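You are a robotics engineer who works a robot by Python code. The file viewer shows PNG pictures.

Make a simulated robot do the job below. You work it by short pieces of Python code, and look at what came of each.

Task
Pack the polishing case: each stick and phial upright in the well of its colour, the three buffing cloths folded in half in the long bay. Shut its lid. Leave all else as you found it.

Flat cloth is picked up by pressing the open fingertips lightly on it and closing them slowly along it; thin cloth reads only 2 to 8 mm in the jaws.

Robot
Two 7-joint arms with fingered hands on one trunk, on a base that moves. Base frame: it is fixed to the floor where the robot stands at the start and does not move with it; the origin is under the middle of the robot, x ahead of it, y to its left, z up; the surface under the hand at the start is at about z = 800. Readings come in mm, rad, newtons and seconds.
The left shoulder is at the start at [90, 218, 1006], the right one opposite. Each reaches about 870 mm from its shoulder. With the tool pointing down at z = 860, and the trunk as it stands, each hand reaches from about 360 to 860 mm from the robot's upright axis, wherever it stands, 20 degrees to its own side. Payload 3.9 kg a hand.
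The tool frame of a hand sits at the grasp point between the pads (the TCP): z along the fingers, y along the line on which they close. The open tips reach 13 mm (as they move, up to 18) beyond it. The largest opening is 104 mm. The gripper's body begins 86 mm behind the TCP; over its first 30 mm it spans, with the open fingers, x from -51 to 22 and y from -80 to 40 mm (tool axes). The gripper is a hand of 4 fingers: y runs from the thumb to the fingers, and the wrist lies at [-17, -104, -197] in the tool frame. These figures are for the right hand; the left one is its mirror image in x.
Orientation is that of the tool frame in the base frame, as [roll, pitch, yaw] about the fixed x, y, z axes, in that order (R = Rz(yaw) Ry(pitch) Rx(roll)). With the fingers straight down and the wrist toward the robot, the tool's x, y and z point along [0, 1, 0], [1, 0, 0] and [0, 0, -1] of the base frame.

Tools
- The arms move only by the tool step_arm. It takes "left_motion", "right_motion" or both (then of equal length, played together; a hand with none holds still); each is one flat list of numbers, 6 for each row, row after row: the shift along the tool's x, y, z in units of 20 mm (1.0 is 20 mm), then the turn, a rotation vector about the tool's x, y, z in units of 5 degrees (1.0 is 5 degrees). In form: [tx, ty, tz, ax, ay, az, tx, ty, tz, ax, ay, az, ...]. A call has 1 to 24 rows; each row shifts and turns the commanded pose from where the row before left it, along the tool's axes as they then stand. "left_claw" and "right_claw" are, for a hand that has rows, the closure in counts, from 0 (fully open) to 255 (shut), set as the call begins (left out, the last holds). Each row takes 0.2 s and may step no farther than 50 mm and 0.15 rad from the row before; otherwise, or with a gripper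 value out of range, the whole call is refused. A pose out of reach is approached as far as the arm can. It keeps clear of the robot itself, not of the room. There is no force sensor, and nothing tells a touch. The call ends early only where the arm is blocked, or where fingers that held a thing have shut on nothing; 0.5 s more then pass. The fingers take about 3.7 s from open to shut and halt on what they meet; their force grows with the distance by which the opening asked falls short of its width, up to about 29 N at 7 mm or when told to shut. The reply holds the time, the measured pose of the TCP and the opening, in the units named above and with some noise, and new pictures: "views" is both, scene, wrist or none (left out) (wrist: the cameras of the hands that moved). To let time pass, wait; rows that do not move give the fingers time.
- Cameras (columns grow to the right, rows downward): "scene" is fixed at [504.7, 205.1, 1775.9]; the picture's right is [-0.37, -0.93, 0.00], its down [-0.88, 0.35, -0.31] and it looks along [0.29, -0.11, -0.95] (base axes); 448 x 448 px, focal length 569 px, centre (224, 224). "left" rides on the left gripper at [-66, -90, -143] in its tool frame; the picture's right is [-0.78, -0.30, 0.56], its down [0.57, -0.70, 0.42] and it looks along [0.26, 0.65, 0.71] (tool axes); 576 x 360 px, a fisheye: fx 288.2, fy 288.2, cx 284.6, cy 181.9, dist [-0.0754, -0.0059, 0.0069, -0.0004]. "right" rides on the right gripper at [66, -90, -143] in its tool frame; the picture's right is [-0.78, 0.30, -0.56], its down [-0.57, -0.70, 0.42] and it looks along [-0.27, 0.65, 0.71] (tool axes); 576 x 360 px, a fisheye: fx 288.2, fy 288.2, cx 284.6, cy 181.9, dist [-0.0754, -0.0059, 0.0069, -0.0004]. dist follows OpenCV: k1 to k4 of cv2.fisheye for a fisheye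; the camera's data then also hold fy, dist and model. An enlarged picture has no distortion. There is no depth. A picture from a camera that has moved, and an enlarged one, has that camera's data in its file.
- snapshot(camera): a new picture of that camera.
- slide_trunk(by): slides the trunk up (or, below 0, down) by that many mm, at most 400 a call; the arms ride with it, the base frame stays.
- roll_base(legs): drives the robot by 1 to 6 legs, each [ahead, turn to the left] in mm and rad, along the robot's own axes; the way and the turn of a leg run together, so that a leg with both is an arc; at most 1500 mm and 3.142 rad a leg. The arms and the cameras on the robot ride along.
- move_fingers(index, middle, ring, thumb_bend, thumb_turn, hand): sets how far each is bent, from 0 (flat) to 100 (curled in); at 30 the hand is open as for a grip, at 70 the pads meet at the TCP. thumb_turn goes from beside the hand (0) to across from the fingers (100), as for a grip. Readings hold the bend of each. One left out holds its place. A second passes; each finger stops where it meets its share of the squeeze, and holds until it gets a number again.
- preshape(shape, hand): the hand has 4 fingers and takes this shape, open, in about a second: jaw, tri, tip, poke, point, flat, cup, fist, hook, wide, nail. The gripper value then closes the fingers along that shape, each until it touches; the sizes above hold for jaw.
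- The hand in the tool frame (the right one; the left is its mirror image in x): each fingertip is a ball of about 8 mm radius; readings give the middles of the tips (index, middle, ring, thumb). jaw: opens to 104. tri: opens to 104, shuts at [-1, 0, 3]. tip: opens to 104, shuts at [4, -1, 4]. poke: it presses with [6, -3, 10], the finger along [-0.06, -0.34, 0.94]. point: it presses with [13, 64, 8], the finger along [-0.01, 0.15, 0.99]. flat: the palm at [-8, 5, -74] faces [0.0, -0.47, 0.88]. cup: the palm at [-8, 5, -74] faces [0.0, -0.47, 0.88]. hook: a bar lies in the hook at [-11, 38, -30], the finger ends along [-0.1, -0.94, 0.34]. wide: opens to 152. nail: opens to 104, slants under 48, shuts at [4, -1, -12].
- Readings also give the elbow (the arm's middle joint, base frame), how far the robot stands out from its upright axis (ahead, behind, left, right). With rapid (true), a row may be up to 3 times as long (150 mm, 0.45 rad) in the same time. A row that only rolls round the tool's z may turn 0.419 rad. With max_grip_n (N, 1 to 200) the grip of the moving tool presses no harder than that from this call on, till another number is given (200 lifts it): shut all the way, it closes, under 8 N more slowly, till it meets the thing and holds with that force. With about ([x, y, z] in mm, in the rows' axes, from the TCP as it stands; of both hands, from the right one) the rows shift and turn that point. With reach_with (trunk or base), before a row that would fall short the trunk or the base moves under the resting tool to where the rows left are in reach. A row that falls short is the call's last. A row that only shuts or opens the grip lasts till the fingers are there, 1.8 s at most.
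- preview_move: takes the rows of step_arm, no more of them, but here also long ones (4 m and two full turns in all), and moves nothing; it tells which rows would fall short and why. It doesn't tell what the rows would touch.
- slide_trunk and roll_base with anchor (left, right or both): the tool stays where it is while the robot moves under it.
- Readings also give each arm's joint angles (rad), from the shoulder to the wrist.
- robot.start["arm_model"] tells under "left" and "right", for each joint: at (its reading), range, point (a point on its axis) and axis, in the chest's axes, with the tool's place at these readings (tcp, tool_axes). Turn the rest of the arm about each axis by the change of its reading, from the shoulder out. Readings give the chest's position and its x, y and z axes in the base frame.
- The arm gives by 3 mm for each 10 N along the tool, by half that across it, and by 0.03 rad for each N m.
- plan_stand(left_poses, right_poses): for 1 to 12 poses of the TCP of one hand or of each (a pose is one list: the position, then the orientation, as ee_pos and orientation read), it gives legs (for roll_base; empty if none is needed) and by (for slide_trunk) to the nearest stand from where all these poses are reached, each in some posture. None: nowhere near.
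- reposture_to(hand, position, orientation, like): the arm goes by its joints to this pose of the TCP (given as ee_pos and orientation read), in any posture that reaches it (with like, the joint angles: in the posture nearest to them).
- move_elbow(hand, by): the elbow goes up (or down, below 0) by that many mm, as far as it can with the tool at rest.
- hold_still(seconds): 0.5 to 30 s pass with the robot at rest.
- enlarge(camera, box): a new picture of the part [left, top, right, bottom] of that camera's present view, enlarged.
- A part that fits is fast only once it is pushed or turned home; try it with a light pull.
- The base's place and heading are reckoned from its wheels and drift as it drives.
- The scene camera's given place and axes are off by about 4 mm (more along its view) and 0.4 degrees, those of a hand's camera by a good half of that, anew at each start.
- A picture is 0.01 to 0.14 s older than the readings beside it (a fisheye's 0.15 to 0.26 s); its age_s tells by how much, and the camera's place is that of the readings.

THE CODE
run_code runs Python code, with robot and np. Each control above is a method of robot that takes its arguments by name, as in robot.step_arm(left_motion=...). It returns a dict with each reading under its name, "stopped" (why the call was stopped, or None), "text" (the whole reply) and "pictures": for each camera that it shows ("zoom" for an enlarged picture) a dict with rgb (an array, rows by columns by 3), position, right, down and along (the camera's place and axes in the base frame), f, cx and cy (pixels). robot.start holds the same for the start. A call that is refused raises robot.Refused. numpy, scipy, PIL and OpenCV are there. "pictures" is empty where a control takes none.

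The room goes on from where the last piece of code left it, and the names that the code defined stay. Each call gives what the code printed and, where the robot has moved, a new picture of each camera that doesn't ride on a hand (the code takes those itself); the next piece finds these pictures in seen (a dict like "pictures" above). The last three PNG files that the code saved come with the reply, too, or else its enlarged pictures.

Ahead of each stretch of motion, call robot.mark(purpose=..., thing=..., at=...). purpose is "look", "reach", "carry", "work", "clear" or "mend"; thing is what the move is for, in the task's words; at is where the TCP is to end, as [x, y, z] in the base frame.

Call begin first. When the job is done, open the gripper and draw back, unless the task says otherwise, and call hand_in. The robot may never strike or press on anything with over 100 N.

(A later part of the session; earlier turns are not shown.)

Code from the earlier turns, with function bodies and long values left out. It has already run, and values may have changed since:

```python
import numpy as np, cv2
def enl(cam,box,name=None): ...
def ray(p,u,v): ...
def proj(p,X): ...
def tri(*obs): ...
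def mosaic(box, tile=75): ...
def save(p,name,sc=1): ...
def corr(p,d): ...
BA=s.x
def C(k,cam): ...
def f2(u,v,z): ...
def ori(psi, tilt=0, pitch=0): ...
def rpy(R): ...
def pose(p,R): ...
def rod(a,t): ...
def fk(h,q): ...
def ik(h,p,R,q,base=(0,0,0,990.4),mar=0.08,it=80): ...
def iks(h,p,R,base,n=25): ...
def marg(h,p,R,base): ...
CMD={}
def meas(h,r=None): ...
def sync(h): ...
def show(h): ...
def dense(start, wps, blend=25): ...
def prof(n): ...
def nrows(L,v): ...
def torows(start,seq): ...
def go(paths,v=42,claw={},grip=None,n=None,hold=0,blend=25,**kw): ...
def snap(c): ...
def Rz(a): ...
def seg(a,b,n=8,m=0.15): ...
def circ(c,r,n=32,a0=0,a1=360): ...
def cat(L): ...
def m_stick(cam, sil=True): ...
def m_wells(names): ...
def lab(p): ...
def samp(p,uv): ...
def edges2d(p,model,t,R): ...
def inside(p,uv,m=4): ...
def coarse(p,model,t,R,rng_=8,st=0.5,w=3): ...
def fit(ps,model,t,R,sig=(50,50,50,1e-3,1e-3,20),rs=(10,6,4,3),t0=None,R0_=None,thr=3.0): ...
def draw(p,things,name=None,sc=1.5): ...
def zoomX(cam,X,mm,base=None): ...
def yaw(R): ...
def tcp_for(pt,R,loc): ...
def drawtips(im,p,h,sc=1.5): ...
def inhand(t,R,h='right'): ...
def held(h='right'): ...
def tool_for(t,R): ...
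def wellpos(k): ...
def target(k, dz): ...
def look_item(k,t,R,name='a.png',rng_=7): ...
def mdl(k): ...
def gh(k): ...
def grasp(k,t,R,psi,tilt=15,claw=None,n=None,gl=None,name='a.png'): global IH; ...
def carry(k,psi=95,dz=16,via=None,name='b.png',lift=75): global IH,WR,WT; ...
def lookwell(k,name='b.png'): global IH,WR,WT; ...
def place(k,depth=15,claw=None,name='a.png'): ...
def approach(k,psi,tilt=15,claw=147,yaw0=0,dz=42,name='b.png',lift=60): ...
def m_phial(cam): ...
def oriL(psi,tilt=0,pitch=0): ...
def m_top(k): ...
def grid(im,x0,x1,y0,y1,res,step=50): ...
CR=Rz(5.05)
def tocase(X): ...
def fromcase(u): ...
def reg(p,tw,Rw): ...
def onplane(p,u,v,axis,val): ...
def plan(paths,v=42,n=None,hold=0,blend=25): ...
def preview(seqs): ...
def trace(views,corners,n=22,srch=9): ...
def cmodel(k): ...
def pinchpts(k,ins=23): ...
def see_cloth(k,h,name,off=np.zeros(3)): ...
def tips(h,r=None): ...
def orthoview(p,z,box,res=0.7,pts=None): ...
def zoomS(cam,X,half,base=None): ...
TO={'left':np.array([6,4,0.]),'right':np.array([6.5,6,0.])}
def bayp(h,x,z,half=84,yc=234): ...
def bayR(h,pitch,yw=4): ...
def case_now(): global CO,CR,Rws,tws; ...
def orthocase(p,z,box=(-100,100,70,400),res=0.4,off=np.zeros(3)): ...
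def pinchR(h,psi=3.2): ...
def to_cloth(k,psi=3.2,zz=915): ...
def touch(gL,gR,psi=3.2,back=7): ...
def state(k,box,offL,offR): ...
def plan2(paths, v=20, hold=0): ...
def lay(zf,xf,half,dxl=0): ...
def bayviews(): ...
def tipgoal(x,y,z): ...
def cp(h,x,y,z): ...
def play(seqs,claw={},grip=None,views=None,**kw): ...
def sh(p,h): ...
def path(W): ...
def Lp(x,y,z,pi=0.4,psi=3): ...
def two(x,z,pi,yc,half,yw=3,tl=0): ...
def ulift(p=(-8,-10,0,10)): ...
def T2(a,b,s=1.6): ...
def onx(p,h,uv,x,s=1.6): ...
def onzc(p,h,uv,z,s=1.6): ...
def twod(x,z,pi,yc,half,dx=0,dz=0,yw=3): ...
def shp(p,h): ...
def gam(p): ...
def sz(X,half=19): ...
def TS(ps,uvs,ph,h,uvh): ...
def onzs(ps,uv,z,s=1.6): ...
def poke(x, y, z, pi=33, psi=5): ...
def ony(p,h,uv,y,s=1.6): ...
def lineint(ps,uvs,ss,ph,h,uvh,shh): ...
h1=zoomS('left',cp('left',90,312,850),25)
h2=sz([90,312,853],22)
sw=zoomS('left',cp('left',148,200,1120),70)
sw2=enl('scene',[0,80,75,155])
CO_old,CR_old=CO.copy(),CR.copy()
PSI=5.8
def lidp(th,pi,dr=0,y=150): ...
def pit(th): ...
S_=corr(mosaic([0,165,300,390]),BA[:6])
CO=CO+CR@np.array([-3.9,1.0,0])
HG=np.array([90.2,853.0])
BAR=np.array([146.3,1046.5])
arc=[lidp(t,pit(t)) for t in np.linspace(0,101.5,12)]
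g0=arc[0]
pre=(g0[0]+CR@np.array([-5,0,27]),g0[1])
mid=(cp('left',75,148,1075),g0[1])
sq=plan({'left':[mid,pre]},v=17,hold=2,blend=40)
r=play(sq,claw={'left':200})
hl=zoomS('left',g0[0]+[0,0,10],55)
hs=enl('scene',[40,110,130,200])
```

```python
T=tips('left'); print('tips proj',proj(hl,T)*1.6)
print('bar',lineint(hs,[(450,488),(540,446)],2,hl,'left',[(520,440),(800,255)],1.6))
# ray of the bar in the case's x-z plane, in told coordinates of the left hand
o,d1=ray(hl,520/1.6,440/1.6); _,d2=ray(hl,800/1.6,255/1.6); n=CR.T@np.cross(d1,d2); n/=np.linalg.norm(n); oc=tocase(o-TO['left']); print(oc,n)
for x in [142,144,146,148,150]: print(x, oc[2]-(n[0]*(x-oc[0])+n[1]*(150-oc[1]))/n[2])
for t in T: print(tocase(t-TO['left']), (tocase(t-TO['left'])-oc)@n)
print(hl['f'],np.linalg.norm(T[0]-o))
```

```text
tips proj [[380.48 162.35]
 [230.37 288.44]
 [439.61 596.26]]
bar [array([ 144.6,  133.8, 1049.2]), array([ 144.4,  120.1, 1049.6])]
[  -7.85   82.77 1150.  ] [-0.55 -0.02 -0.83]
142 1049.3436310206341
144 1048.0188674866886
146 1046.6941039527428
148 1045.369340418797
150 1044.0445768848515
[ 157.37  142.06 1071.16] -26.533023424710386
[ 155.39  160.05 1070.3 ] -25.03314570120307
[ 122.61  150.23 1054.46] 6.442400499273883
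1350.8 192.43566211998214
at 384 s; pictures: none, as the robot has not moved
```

```python
Rg=oriL(PSI,0,28)
g=(cp('left',149.6,150,1048.8),Rg)
robot.mark(purpose='reach',thing='lid handle',at=list(map(float,g[0])))
r=go({'left':[(cp('left',148.5,150,1062),Rg),g]},v=7,blend=4,hold=1)
print(r['left_fingertips'],np.array([tocase(t-TO['left']) for t in tips('left')]))
hl=zoomS('left',g[0],50); save(hl,'b.png',1.6)
hs2=enl('scene',[40,110,130,200]); save(hs2,'a.png',1.6)
```

```text
left t 385.9 pos [ 878.7  280.4 1059.3] err [-8.67 -0.87 10.5 ] rot [ 0.39 -2.66  0.22] w 23.9 q [ 0.98  0.43 -0.51  1.27  0.21 -0.91  0.64] elbow [378.1, 341.9, 1038.1]  
[[-7.8, 18.5, 4.0], [10.6, 22.6, 4.3], [30.3, -7.6, -53.5], [0.5, -20.0, 2.2]] [[ 158.87  142.27 1065.29]
 [ 162.48  160.68 1067.16]
 [ 124.81  150.46 1047.2 ]]
at 386 s; pictures: scene, b.png, a.png
```

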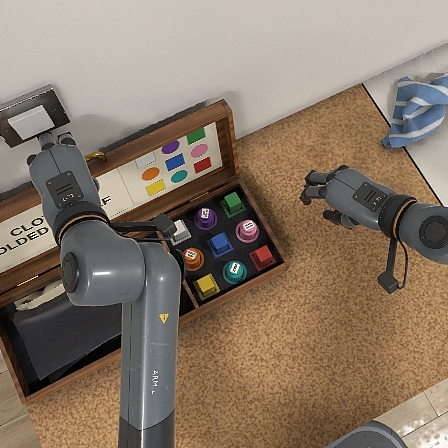

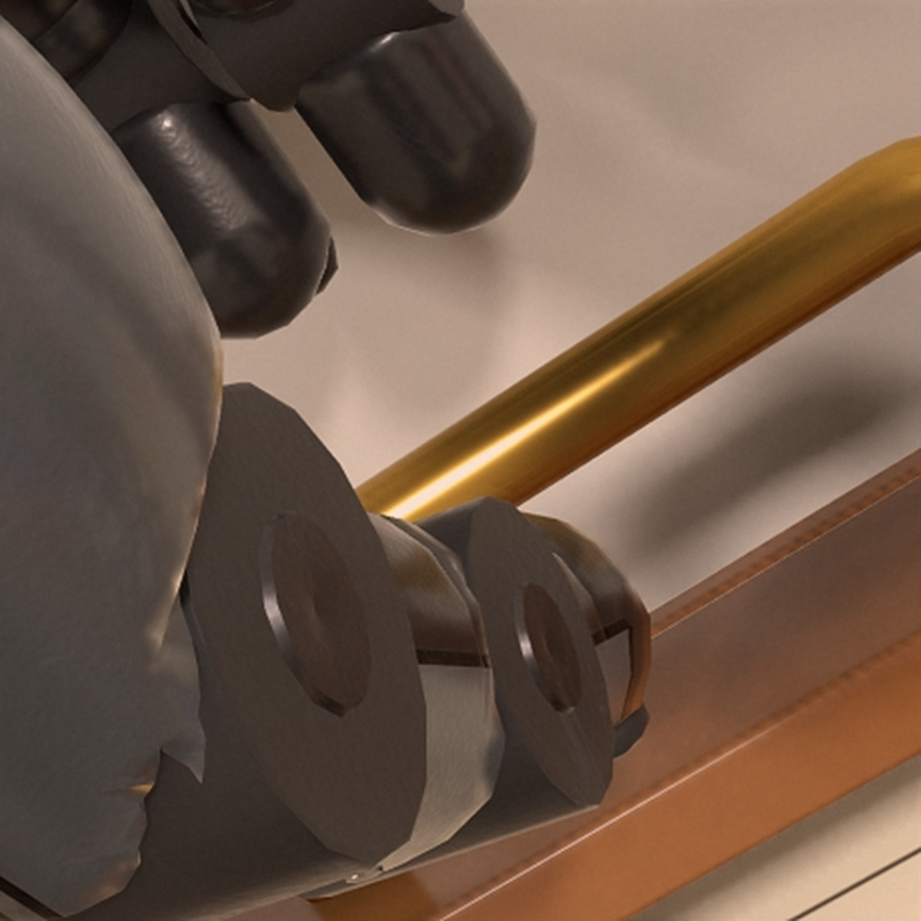

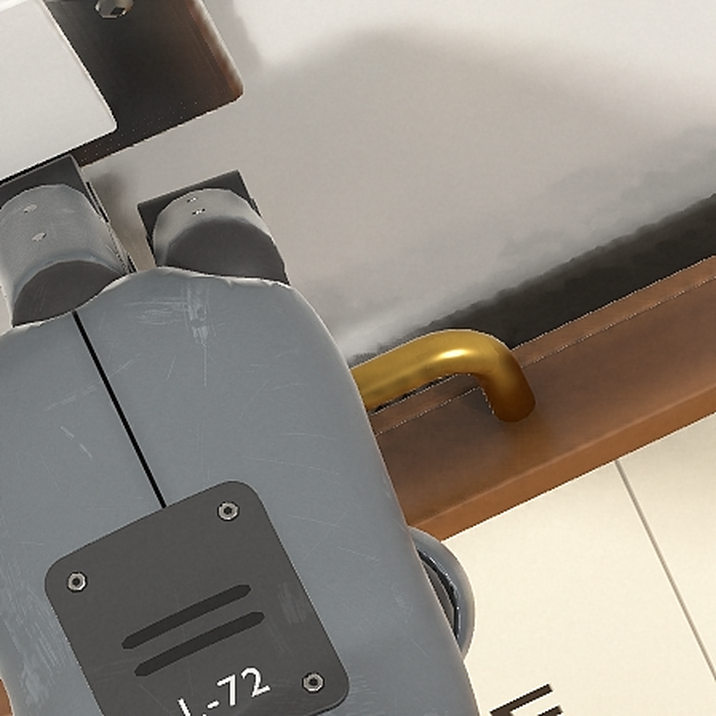

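```python
robot.mark(purpose='mend',thing='lid handle',at=list(map(float,cp('left',136,150,1064))))
r=go({'left':[(cp('left',136,150,1064),oriL(PSI,0,33))]},v=14,hold=1)
print(r['left_fingertips'],np.array([tocase(t-TO['left']) for t in tips('left')]))
k=448/691.2
for nm,a,b in [('plate BR',(648,385),(1303-691,108)),('plate BL',(95,622),(1055-691,330)),('rocker BR',(503,425),(1207-691,105)),('rocker BL',(213,550),(1077-691,230))]:
    X,e=tri((corr(sw2,BA[:6]),a[0]*k,a[1]*k),(sh(sw,'left'),b[0]/1.2,b[1]/1.2)); print(nm,tocase(X),e)
for z in [1090,1100,1110,1120]: print(z,onzs(hs2,(60,162),z),onzs(hs2,(200,187),z))
sw3=enl('scene',[0,80,75,155]); save(np.hstack([sw2['rgb'],sw3['rgb']]),'a.png',1.5)
hl=zoomS('left',CMD['left'][0]+[15,0,35],110); save(hl,'b.png',1.6)
```

```text
left t 387.3 pos [ 873.4  280.6 1062.3] err [-0.44  0.7  -1.7 ] rot [ 0.16  0.1  -0.12] w 22.5 q [ 0.93  0.45 -0.5   1.36  0.17 -0.91  0.66] elbow [369.0, 348.9, 1026.9]  
[[-7.8, 18.5, 4.0], [10.7, 19.6, 3.5], [30.3, -7.6, -53.5], [0.5, -20.0, 2.2]] [[ 153.33  142.89 1068.97]
 [ 154.01  161.38 1070.05]
 [ 120.05  151.31 1049.58]]
plate BR [ 171.29  126.62 1107.45] [2.0, 2.0]
plate BL [ 173.26  208.13 1107.76] [3.1, 3.1]
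rocker BR [ 165.99  146.11 1122.11] [2.4, 2.4]
rocker BL [ 167.52  188.53 1121.39] [2.5, 2.5]
1090 [ 185.   160.7 1090. ] [ 169.8  141.8 1090. ]
1100 [ 178.9  160.1 1100. ] [ 163.9  141.4 1100. ]
1110 [ 172.7  159.4 1110. ] [ 158.   141.1 1110. ]
1120 [ 166.6  158.8 1120. ] [ 152.1  140.7 1120. ]
at 387 s; pictures: scene, a.png, b.png
```

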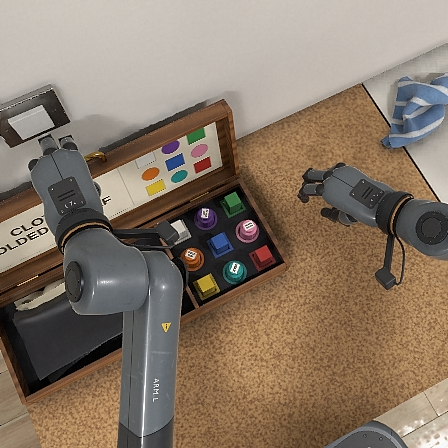

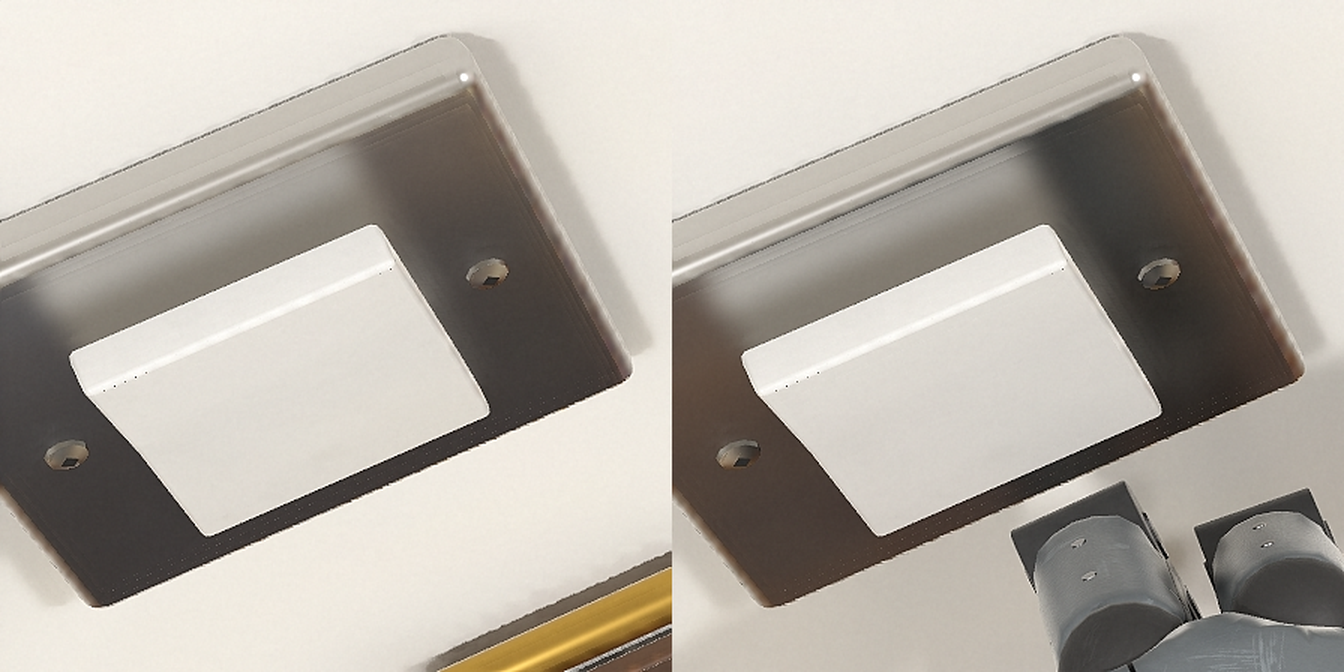

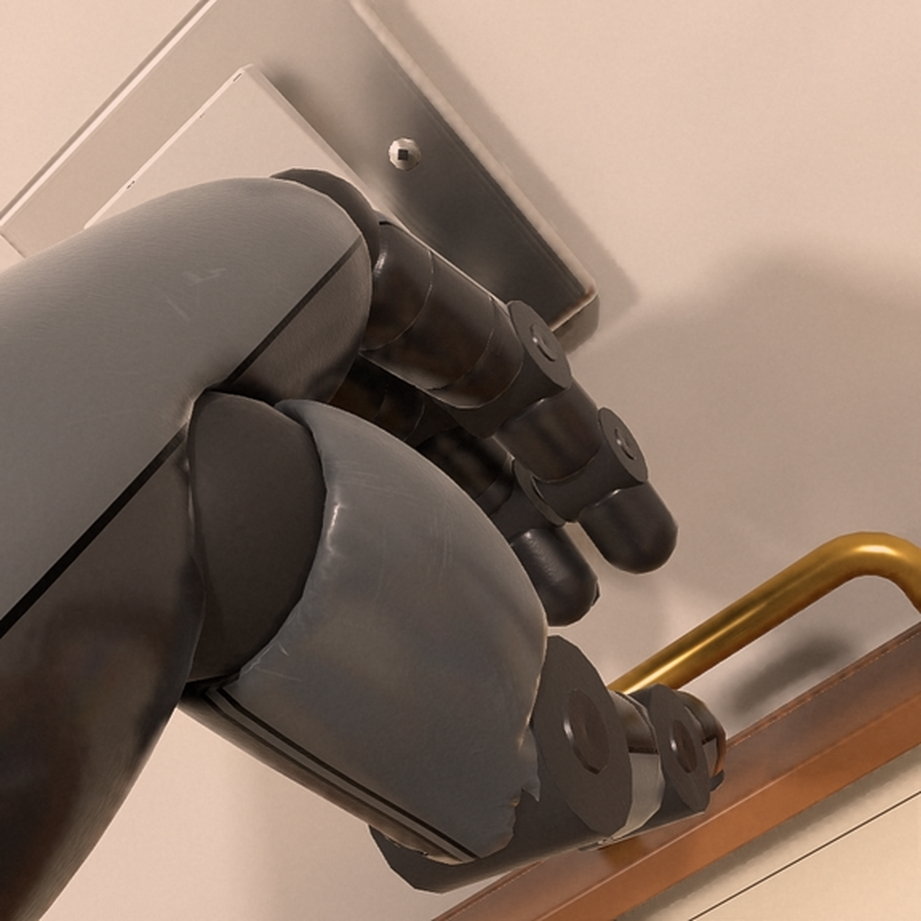

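```python
hl=zoomS('left',CMD['left'][0]+[8,0,-12],50); save(hl,'b.png',1.6)
```

```text
at 387 s; pictures: b.png
```

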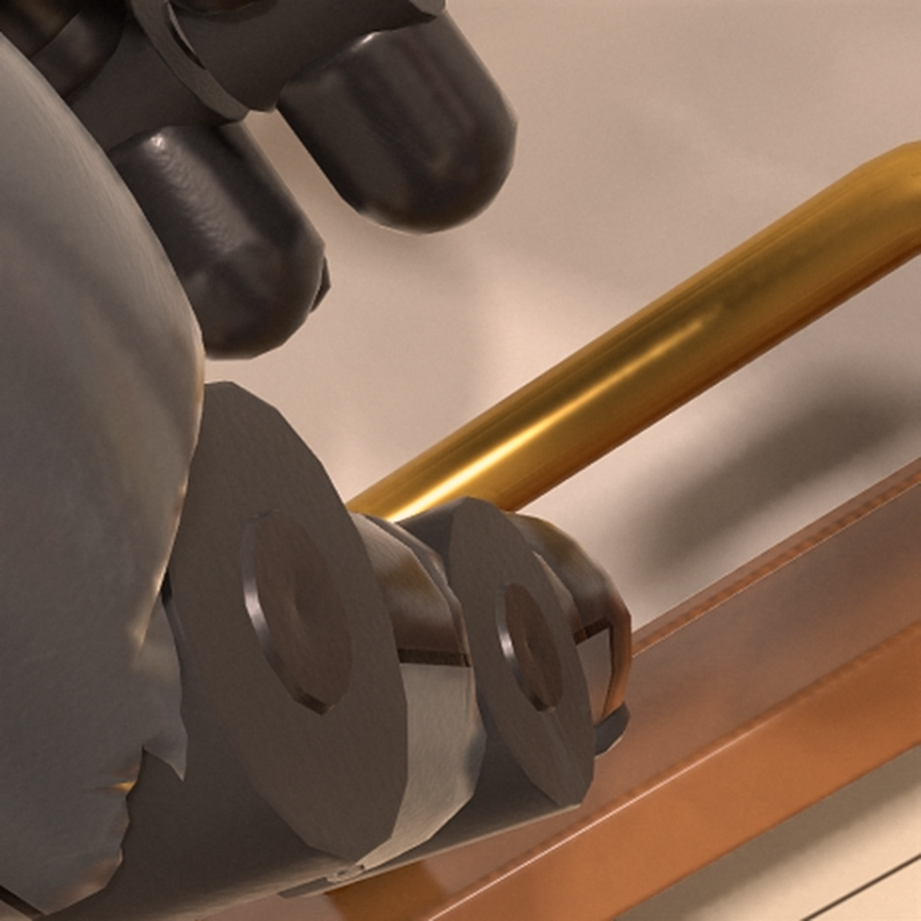

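```python
def plane(p,a,b,s=1.6):
    o,d1=ray(p,a[0]/s,a[1]/s); _,d2=ray(p,b[0]/s,b[1]/s); n=CR.T@np.cross(d1,d2); return tocase(o-TO['left']),n/np.linalg.norm(n)
oc,n1=plane(hl,(400,472),(800,215)); _,n2=plane(hl,(560,482),(860,290))
def zat(n,x): return oc[2]-(n[0]*(x-oc[0])+n[1]*(140-oc[1]))/n[2]
for x in [142,145,148,151]: print(x,zat(n1,x),zat(n2,x),(zat(n1,x)+zat(n2,x))/2,'dia',(zat(n1,x)-zat(n2,x))*abs(n1[2]))
```

```text
142 1052.4925156126055 1044.4483787826075 1048.4704471976065 dia 7.143743903422964
145 1050.939762434447 1042.7546043073664 1046.8471833709068 dia 7.268980464234433
148 1049.3870092562884 1041.0608298321256 1045.223919544207 dia 7.394217025045701
151 1047.8342560781298 1039.3670553568845 1043.6006557175072 dia 7.519453585857169
at 387 s; pictures: none, as the robot has not moved
```

```python
Rg=oriL(PSI,0,42)
g=(cp('left',149.0,150,1047.7),Rg); g1=(cp('left',137.3,150,1060.8),Rg)
robot.mark(purpose='reach',thing='lid handle',at=list(map(float,g[0])))
sq=plan({'left':[g1]},v=20); sq['left']+=[(g1[0]+(g[0]-g1[0])*u,Rg) for u in (0.2,0.5,0.8,1,1)]
r=play(sq,claw={'left':213})
print(r['left_fingertips'],np.array([tocase(t-TO['left']) for t in tips('left')]))
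hl=zoomS('left',g[0],50); save(hl,'b.png',1.6)
hs2=enl('scene',[40,110,130,200]); save(hs2,'a.png',1.6)
```

```text
left t 389.6 pos [ 886.   280.5 1046.4] err [-0.77 -0.71 -1.3 ] rot [ 0.1   0.15 -0.06] w 15.6 q [ 0.84  0.39 -0.48  1.3  -0.07 -0.69  0.78] elbow [356.9, 338.0, 1002.1]  
[[-8.1, 16.6, 4.1], [11.6, 15.5, 4.1], [30.3, -7.6, -53.5], [0.5, -15.8, 3.4]] [[ 163.25  141.24 1054.41]
 [ 162.45  160.94 1053.71]
 [ 138.66  149.9  1033.33]]
at 390 s; pictures: scene, b.png, a.png
```

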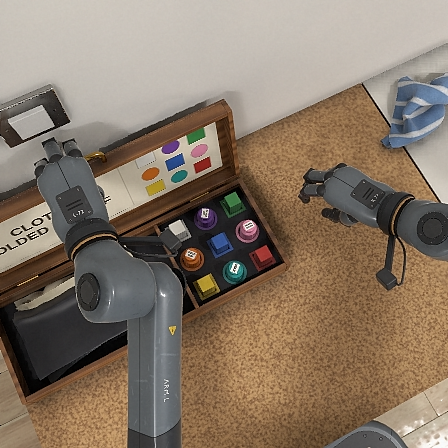

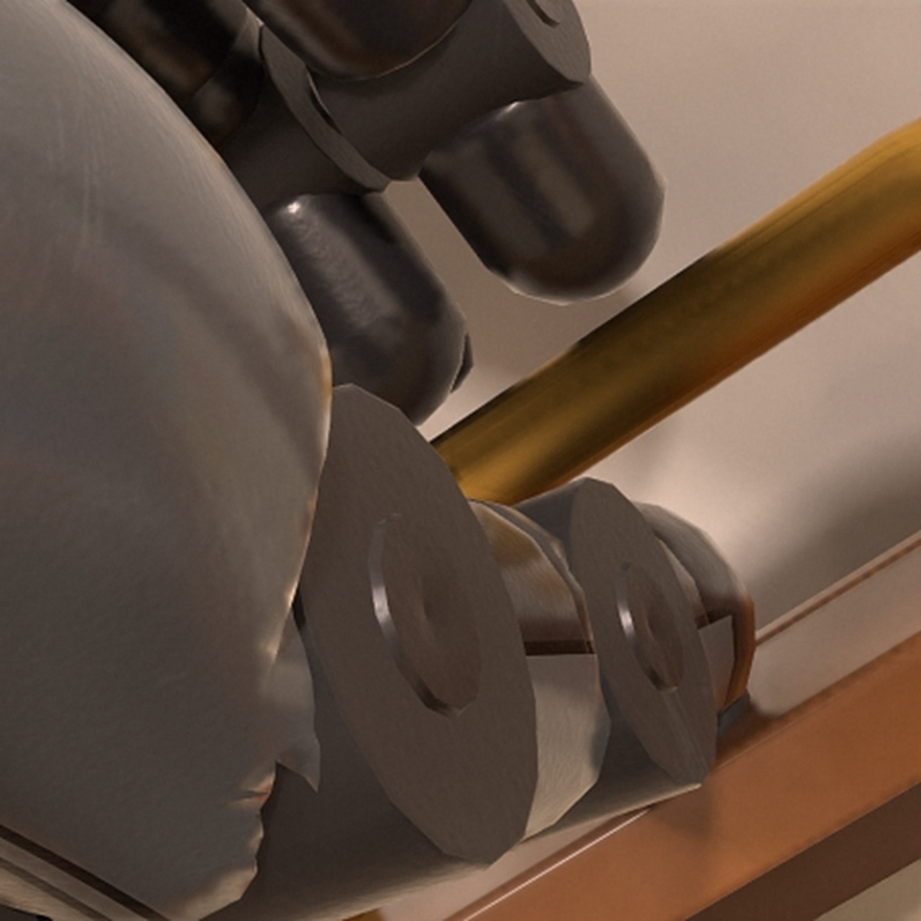

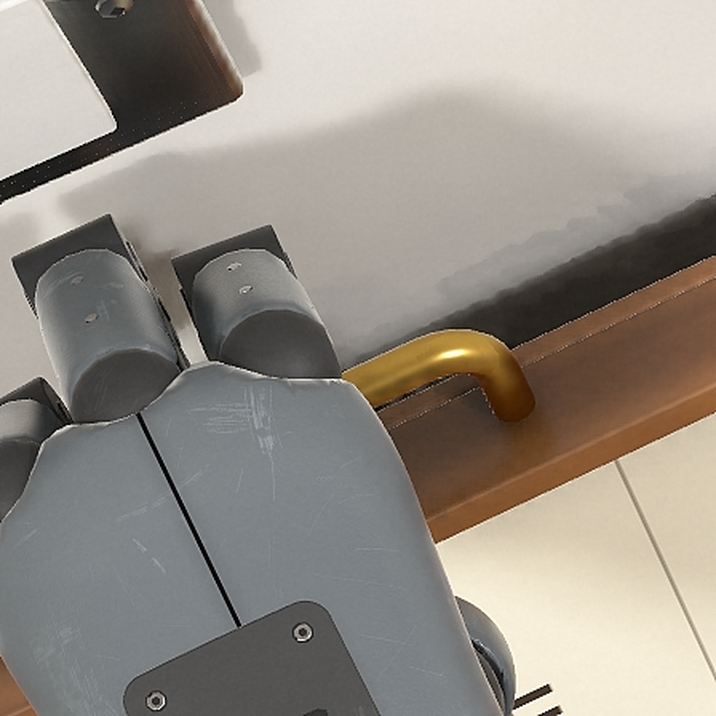

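```python
robot.mark(purpose='work',thing='lid',at=list(map(float,cp('left',-110,150,863))))
r=play({'left':[CMD['left']]*2},claw={'left':255},grip=15)
print(r['left_fingertips'])
def lid2(th,pi=None):
    v=BAR-HG; a=np.arctan2(v[0],v[1])-np.radians(th); rr=np.linalg.norm(v); u=th/102
    d=(1-u)*np.array([2.7,1.2])+u*np.array([0.5,-3.3])
    if pi is None: pi=float(np.interp(th,[0,12,30,102],[42,50,54,56]))
    return (cp('left',HG[0]+rr*np.sin(a)+d[0],150,HG[1]+rr*np.cos(a)+d[1]),oriL(PSI,0,pi))
print(lid2(0)[0]-CMD['left'][0])
try: r=play({'left':[lid2(t) for t in (1,3,6,10,14,18,21,23,23)]})
except RuntimeError as e: print(e)
print(r['left_fingertips'])
save(zoomS('left',CMD['left'][0],60),'b.png',1.4); save(snap('right'),'c.png',1.6)
```

```text
left t 391.6 pos [ 886.7  281.3 1044.9] err [-0.07  0.09 -2.8 ] rot [ 0.15  0.21 -0.06] w 4.7 q [ 0.84  0.4  -0.48  1.3  -0.07 -0.68  0.78] elbow [356.9, 338.0, 1002.1]  
[[-6.6, 7.8, 4.7], [10.7, 9.7, 3.2], [31.0, -5.7, -63.5], [-0.1, -10.2, 1.4]]
[0. 0. 0.]
left t 393.9 pos [ 806.5  272.9 1052. ] err [-0.12 -0.18 -1.22] rot [ 0.11  0.05 -0.17] w 4.4 q [ 0.53  0.4  -0.42  1.67 -0.37 -0.64  0.89] elbow [283.9, 346.9, 939.9]  
[[-7.4, 6.7, 2.6], [11.7, 6.9, 3.4], [30.1, -5.6, -64.0], [0.8, -12.6, 1.2]]
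at 394 s; pictures: scene, b.png, c.png
```

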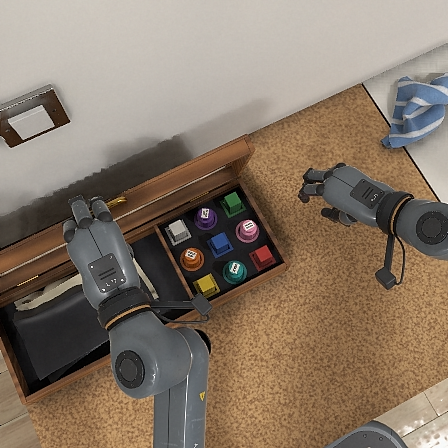

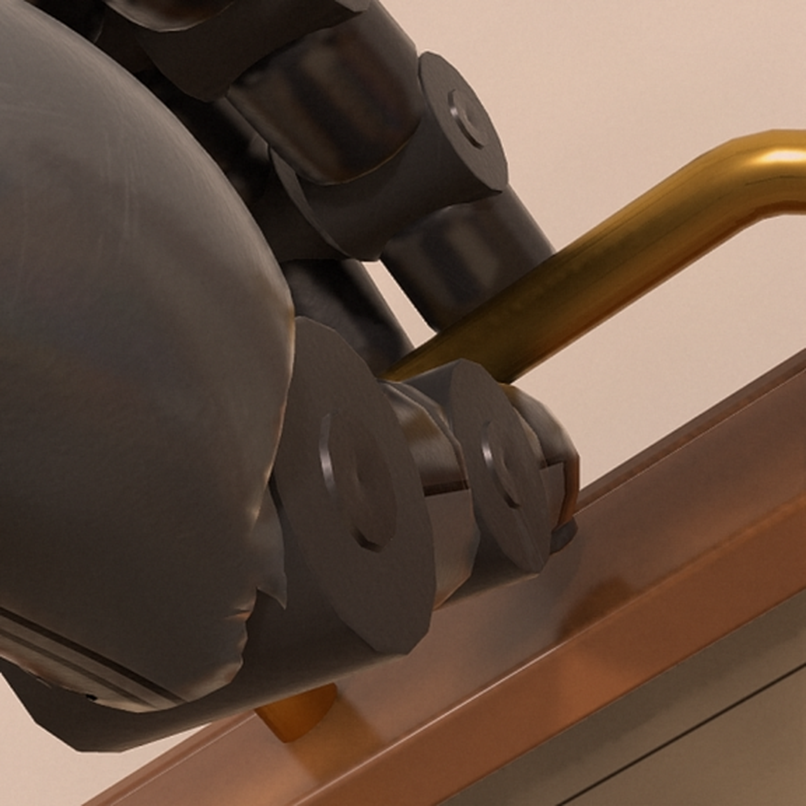

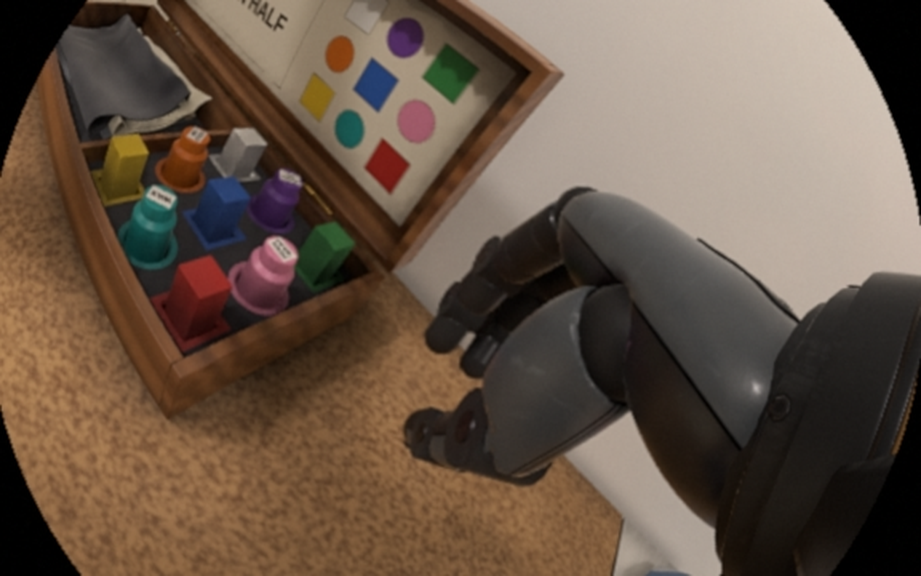

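```python
def lid3(th): return lid2(th,float(np.interp(th,[23,60,102],[52.4,52,47])))
seq=[lid3(t) for t in (25,29,35,42,49,56,63,70,76,82,87,90,92,92)]
tx=preview({'left':seq+[lid3(103)]}); print(tx[:300]); assert 'every row' in tx
try: r=play({'left':seq})
except RuntimeError as e: print(e)
print(r['left_fingertips'])
save(zoomS('left',CMD['left'][0],60),'b.png',1.4); save(snap('right'),'c.png',1.6)
```

```text
every row is in reach
left fingertips at the last pose, as now bent (base frame): [[635.0, 249.0, 863.0], [633.0, 267.0, 863.0], [575.0, 280.0, 900.0], [621.0, 255.0, 849.0]]
left t 396.8 pos [634.3 256.3 900.5] err [-0.34  0.66  1.05] rot [ 0.07 -0.08 -0.  ] w 2.0 q [-0.16  0.35 -0.43  2.02 -0.8  -0.45  1.03] elbow [84.9, 307.0, 880.0]  
[[-7.0, 7.3, 3.6], [10.6, 4.7, 1.5], [30.1, -5.6, -64.0], [-1.0, -4.6, 0.4]]
at 397 s; pictures: scene, b.png, c.png
```

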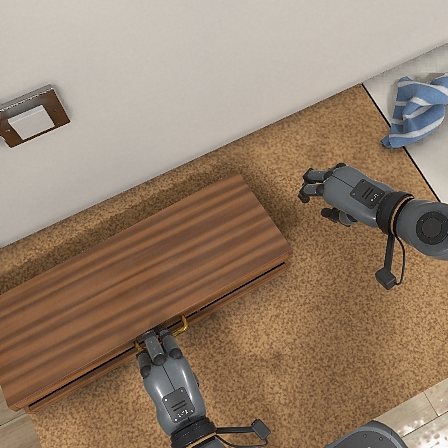

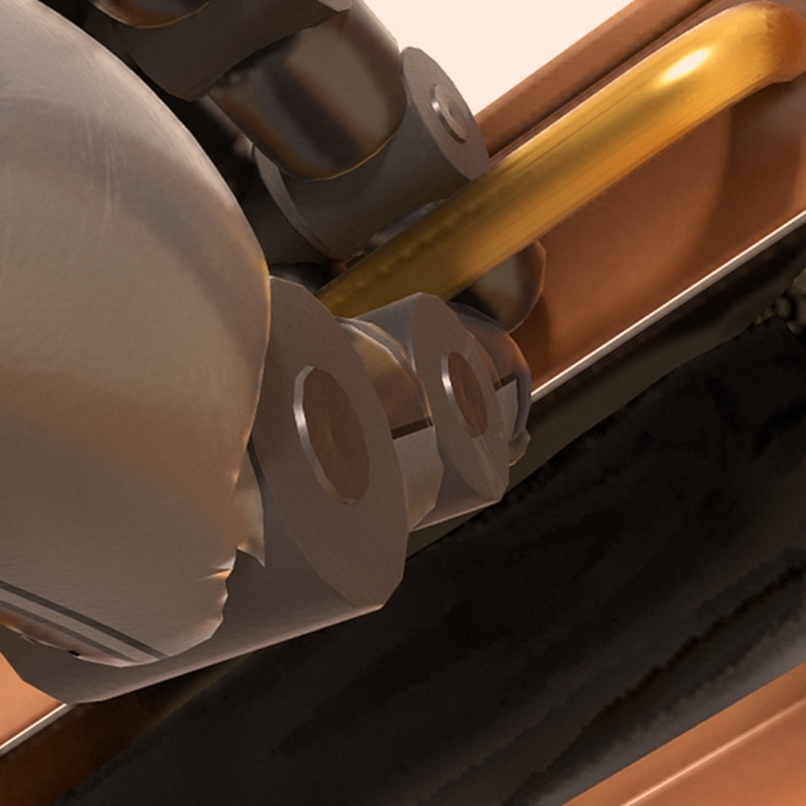

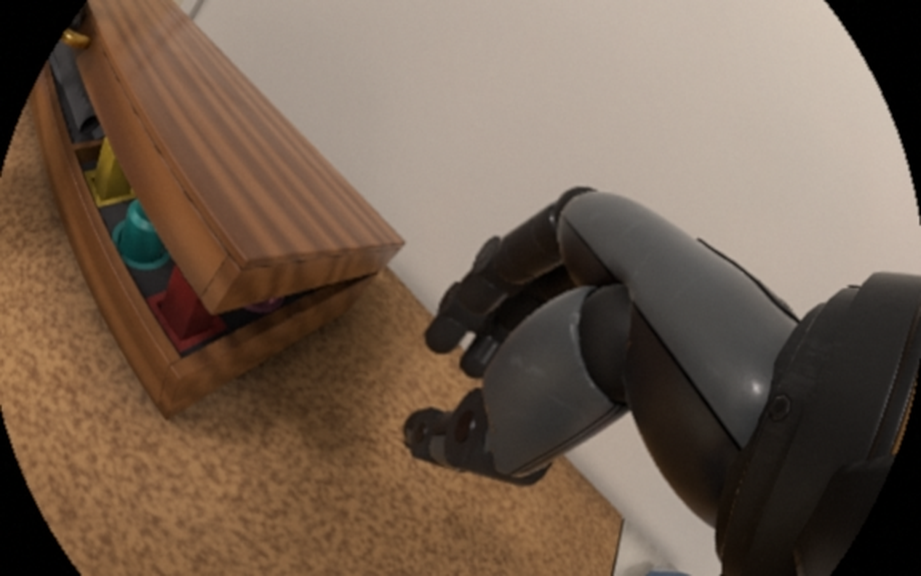

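```python
hl=zoomS('left',CMD['left'][0],60)
oc,n1=plane(hl,(400,240),(620,75),1.4); _,n2=plane(hl,(480,280),(700,125),1.4)
print('tcp',tocase(meas('left')[0]-TO['left']))
for x in [-116,-112,-108,-104]: print(x,(zat(n1,x)+zat(n2,x))/2,'dia',(zat(n1,x)-zat(n2,x))*abs(n1[2]))
S_=corr(mosaic([0,165,300,440]),BA[:6]); save(orthocase(S_,905,box=(-140,120,-110,400),res=0.4),'a.png',1.1)
pr=zoomS('right',cp('right',-85,-87,865),45); save(pr,'b.png',1.4)
```

```text
tcp [-104.69  150.69  900.5 ]
-116 908.4941727624426 dia 7.244299103330762
-112 907.9908089107385 dia 7.454077862510201
-108 907.4874450590343 dia 7.663856621689638
-104 906.9840812073301 dia 7.873635380868963
at 397 s; pictures: a.png, b.png
```

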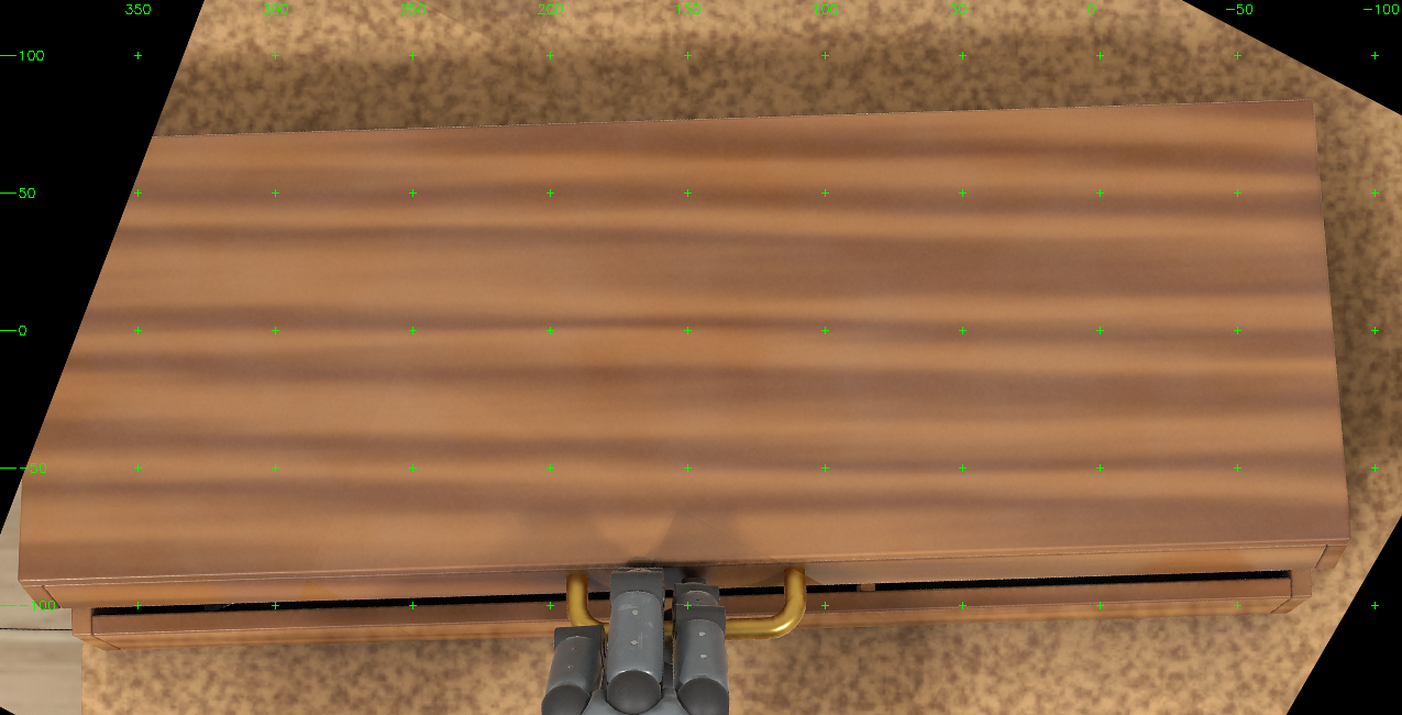

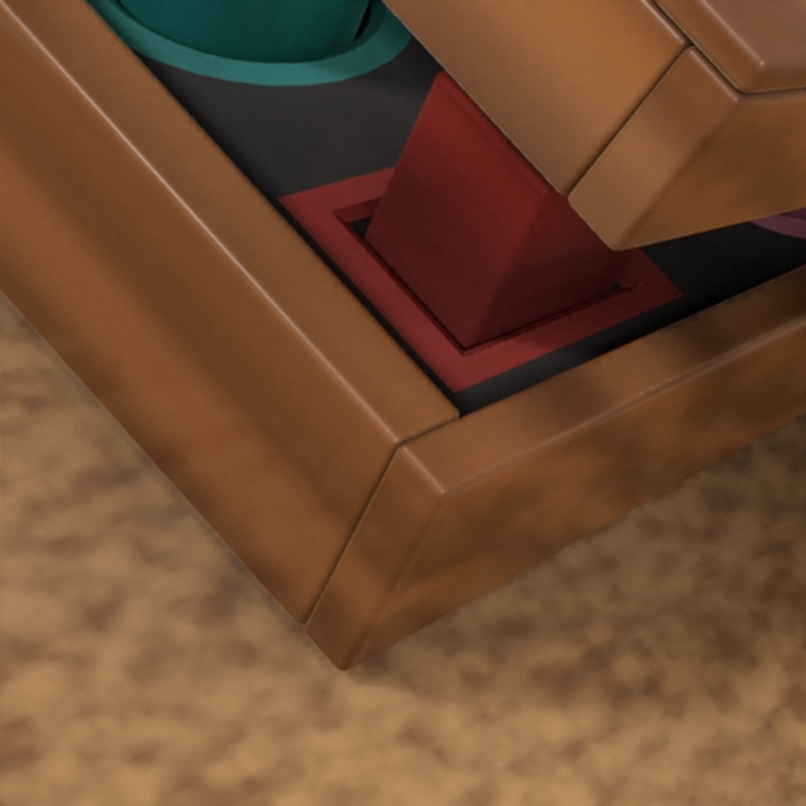

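```python
robot.mark(purpose='work',thing='lid',at=list(map(float,cp('left',-113,150,857))))
c0=tocase(CMD['left'][0]-TO['left']); print(c0)
seq=[(cp('left',x,150,z),oriL(PSI+ps,0,pi)) for x,z,ps,pi in [(-106.5,895,0.3,48),(-109,886,0.7,48),(-111,877,1.1,48),(-112.3,869,1.4,48),(-113,862.5,1.5,48),(-113,858,1.5,48),(-113,858,1.5,48)]]
try: r=play({'left':seq})
except RuntimeError as e: print(e)
print(r['left_fingertips'])
save(zoomS('left',CMD['left'][0],60),'a.png',1.4); pr=zoomS('right',cp('right',-40,-87,855),70); save(pr,'b.png',1.5)
```

```text
[-104.42  150.    899.45]
left t 398.5 pos [626.6 255.2 860. ] err [0.49 0.43 2.  ] rot [-0.02  0.12 -0.13] w 2.0 q [-0.24  0.21 -0.38  1.91 -1.02 -0.3   1.14] elbow [68.8, 266.0, 874.0]  
[[-7.3, 5.8, 3.9], [10.6, 4.7, 1.5], [30.1, -5.6, -64.0], [-0.4, -5.3, 1.0]]
at 399 s; pictures: scene, a.png, b.png
```

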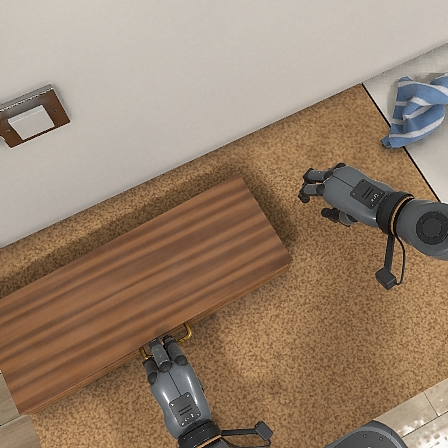

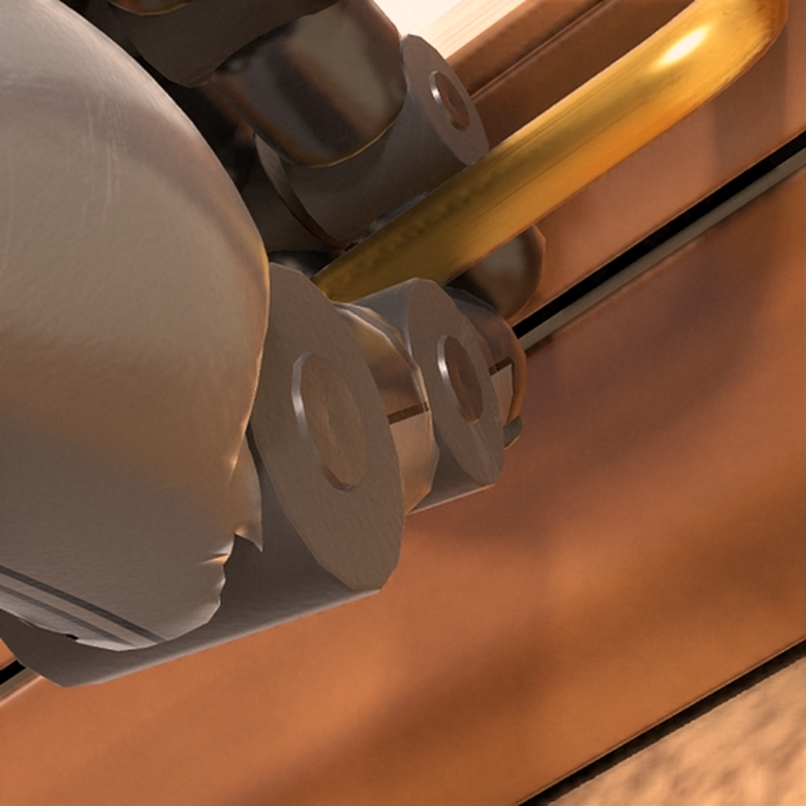

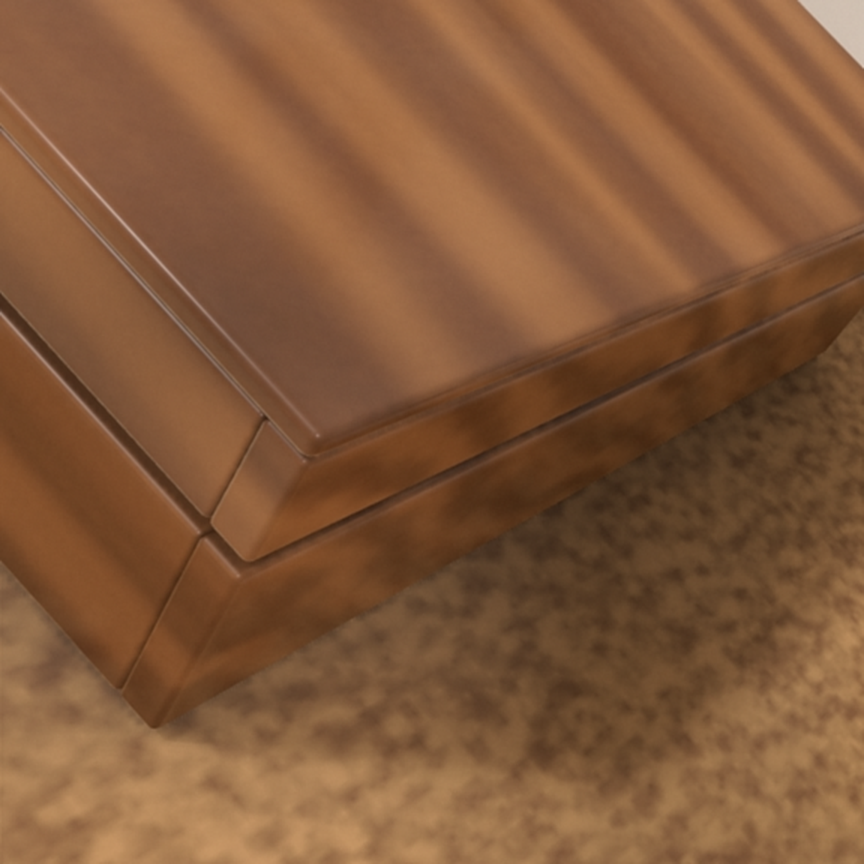

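```python
robot.mark(purpose='work',thing='lid',at=list(map(float,cp('left',-113,150,854))))
R_=oriL(PSI+1.5,0,48)
try: r=play({'left':[(cp('left',-113,150,855),R_),(cp('left',-113,150,853.5),R_),(cp('left',-113,150,853.5),R_)]})
except RuntimeError as e: print(e)
print(r['left_fingertips'])
save(zoomS('left',CMD['left'][0],60),'a.png',1.4); pr=zoomS('right',cp('right',-40,-87,855),70); save(pr,'b.png',1.5)
```

```text
left t 399.3 pos [626.3 255.2 857. ] err [0.19 0.43 3.5 ] rot [ 0.06  0.02 -0.13] w 1.6 q [-0.24  0.21 -0.38  1.9  -1.06 -0.29  1.18] elbow [69.0, 267.0, 873.8]  
[[-7.1, 6.8, 4.1], [11.6, 3.5, 3.2], [30.1, -5.6, -64.0], [-0.3, -4.4, -0.2]]
at 399 s; pictures: scene, a.png, b.png
```

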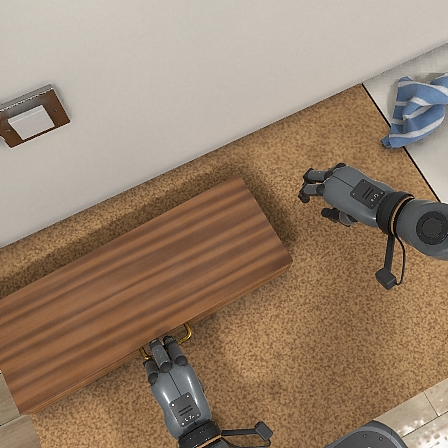

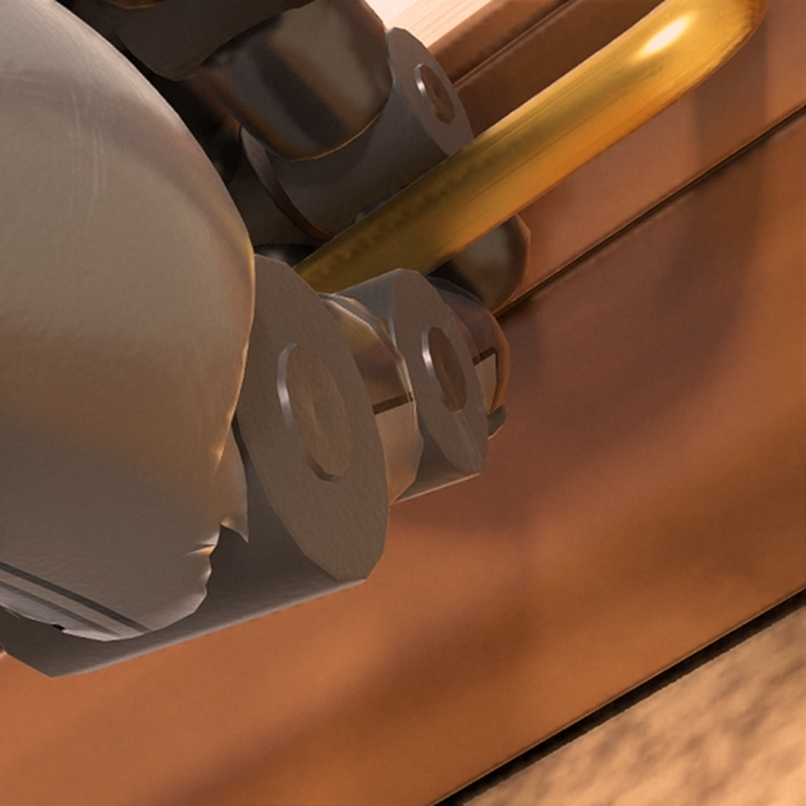

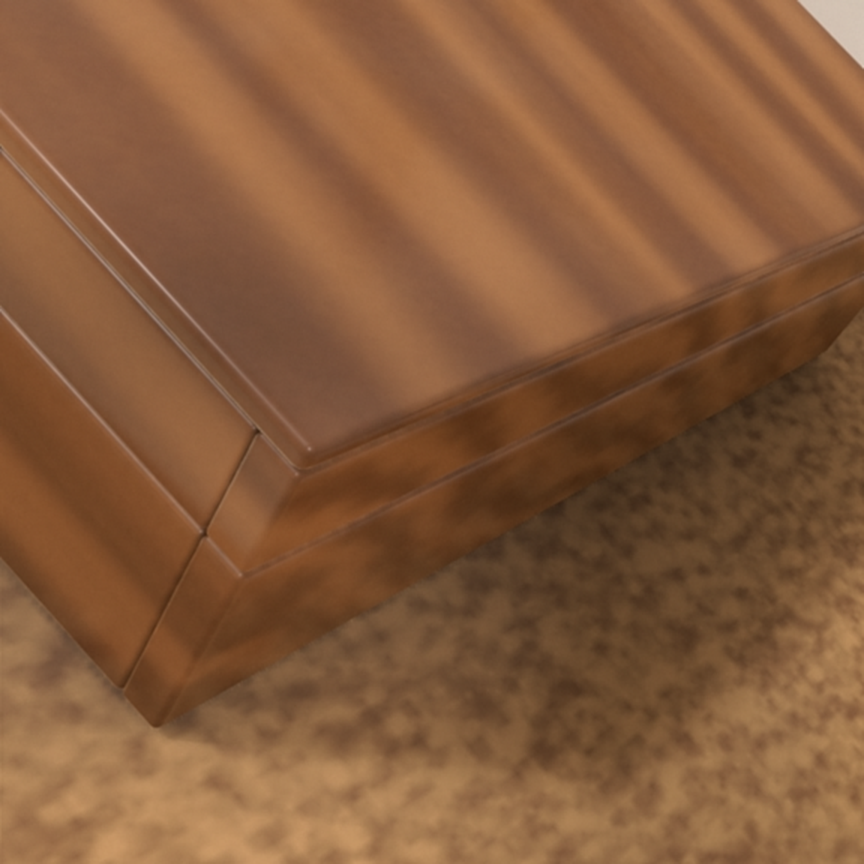

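```python
robot.mark(purpose='clear',thing='lid',at=list(map(float,cp('left',-150,150,893))))
try:
    r=play({'left':[(cp('left',-114,150,855.5),R_),(cp('left',-116,150,857),R_),(cp('left',-117,150,857.5),R_)]},claw={'left':216})
    print(r['left_fingertips'])
    r=play({'left':[(cp('left',x,150,z),R_) for x,z in [(-120,861),(-126,868),(-135,877),(-144,886),(-150,892)]]},claw={'left':196})
except RuntimeError as e: print(e)
print(r['left_fingertips'])
save(zoomS('left',cp('left',-95,150,855),90),'a.png',1.4); pr=zoomS('right',cp('right',-40,-87,855),70); save(pr,'b.png',1.5)
```

```text
left t 400.4 pos [620.5 255.  858.5] err [-1.63  0.63  1.  ] rot [-0.02  0.12 -0.07] w 17.8 q [-0.26  0.23 -0.38  1.92 -1.04 -0.3   1.18] elbow [64.0, 270.2, 875.9]  
[[-7.8, 16.6, 3.5], [11.0, 16.2, 3.4], [29.6, -5.3, -60.1], [-0.6, -13.3, 2.0]]
left t 402.6 pos [588.2 251.8 891.1] err [-1.1   0.76 -0.9 ] rot [ 0.02  0.3  -0.13] w 24.2 q [-0.32  0.35 -0.44  2.1  -0.94 -0.42  1.12] elbow [38.1, 296.9, 888.0]  
[[-9.3, 20.1, 4.4], [11.3, 20.4, 3.8], [30.4, -6.6, -54.7], [0.3, -21.0, 3.6]]
at 403 s; pictures: scene, a.png, b.png
```

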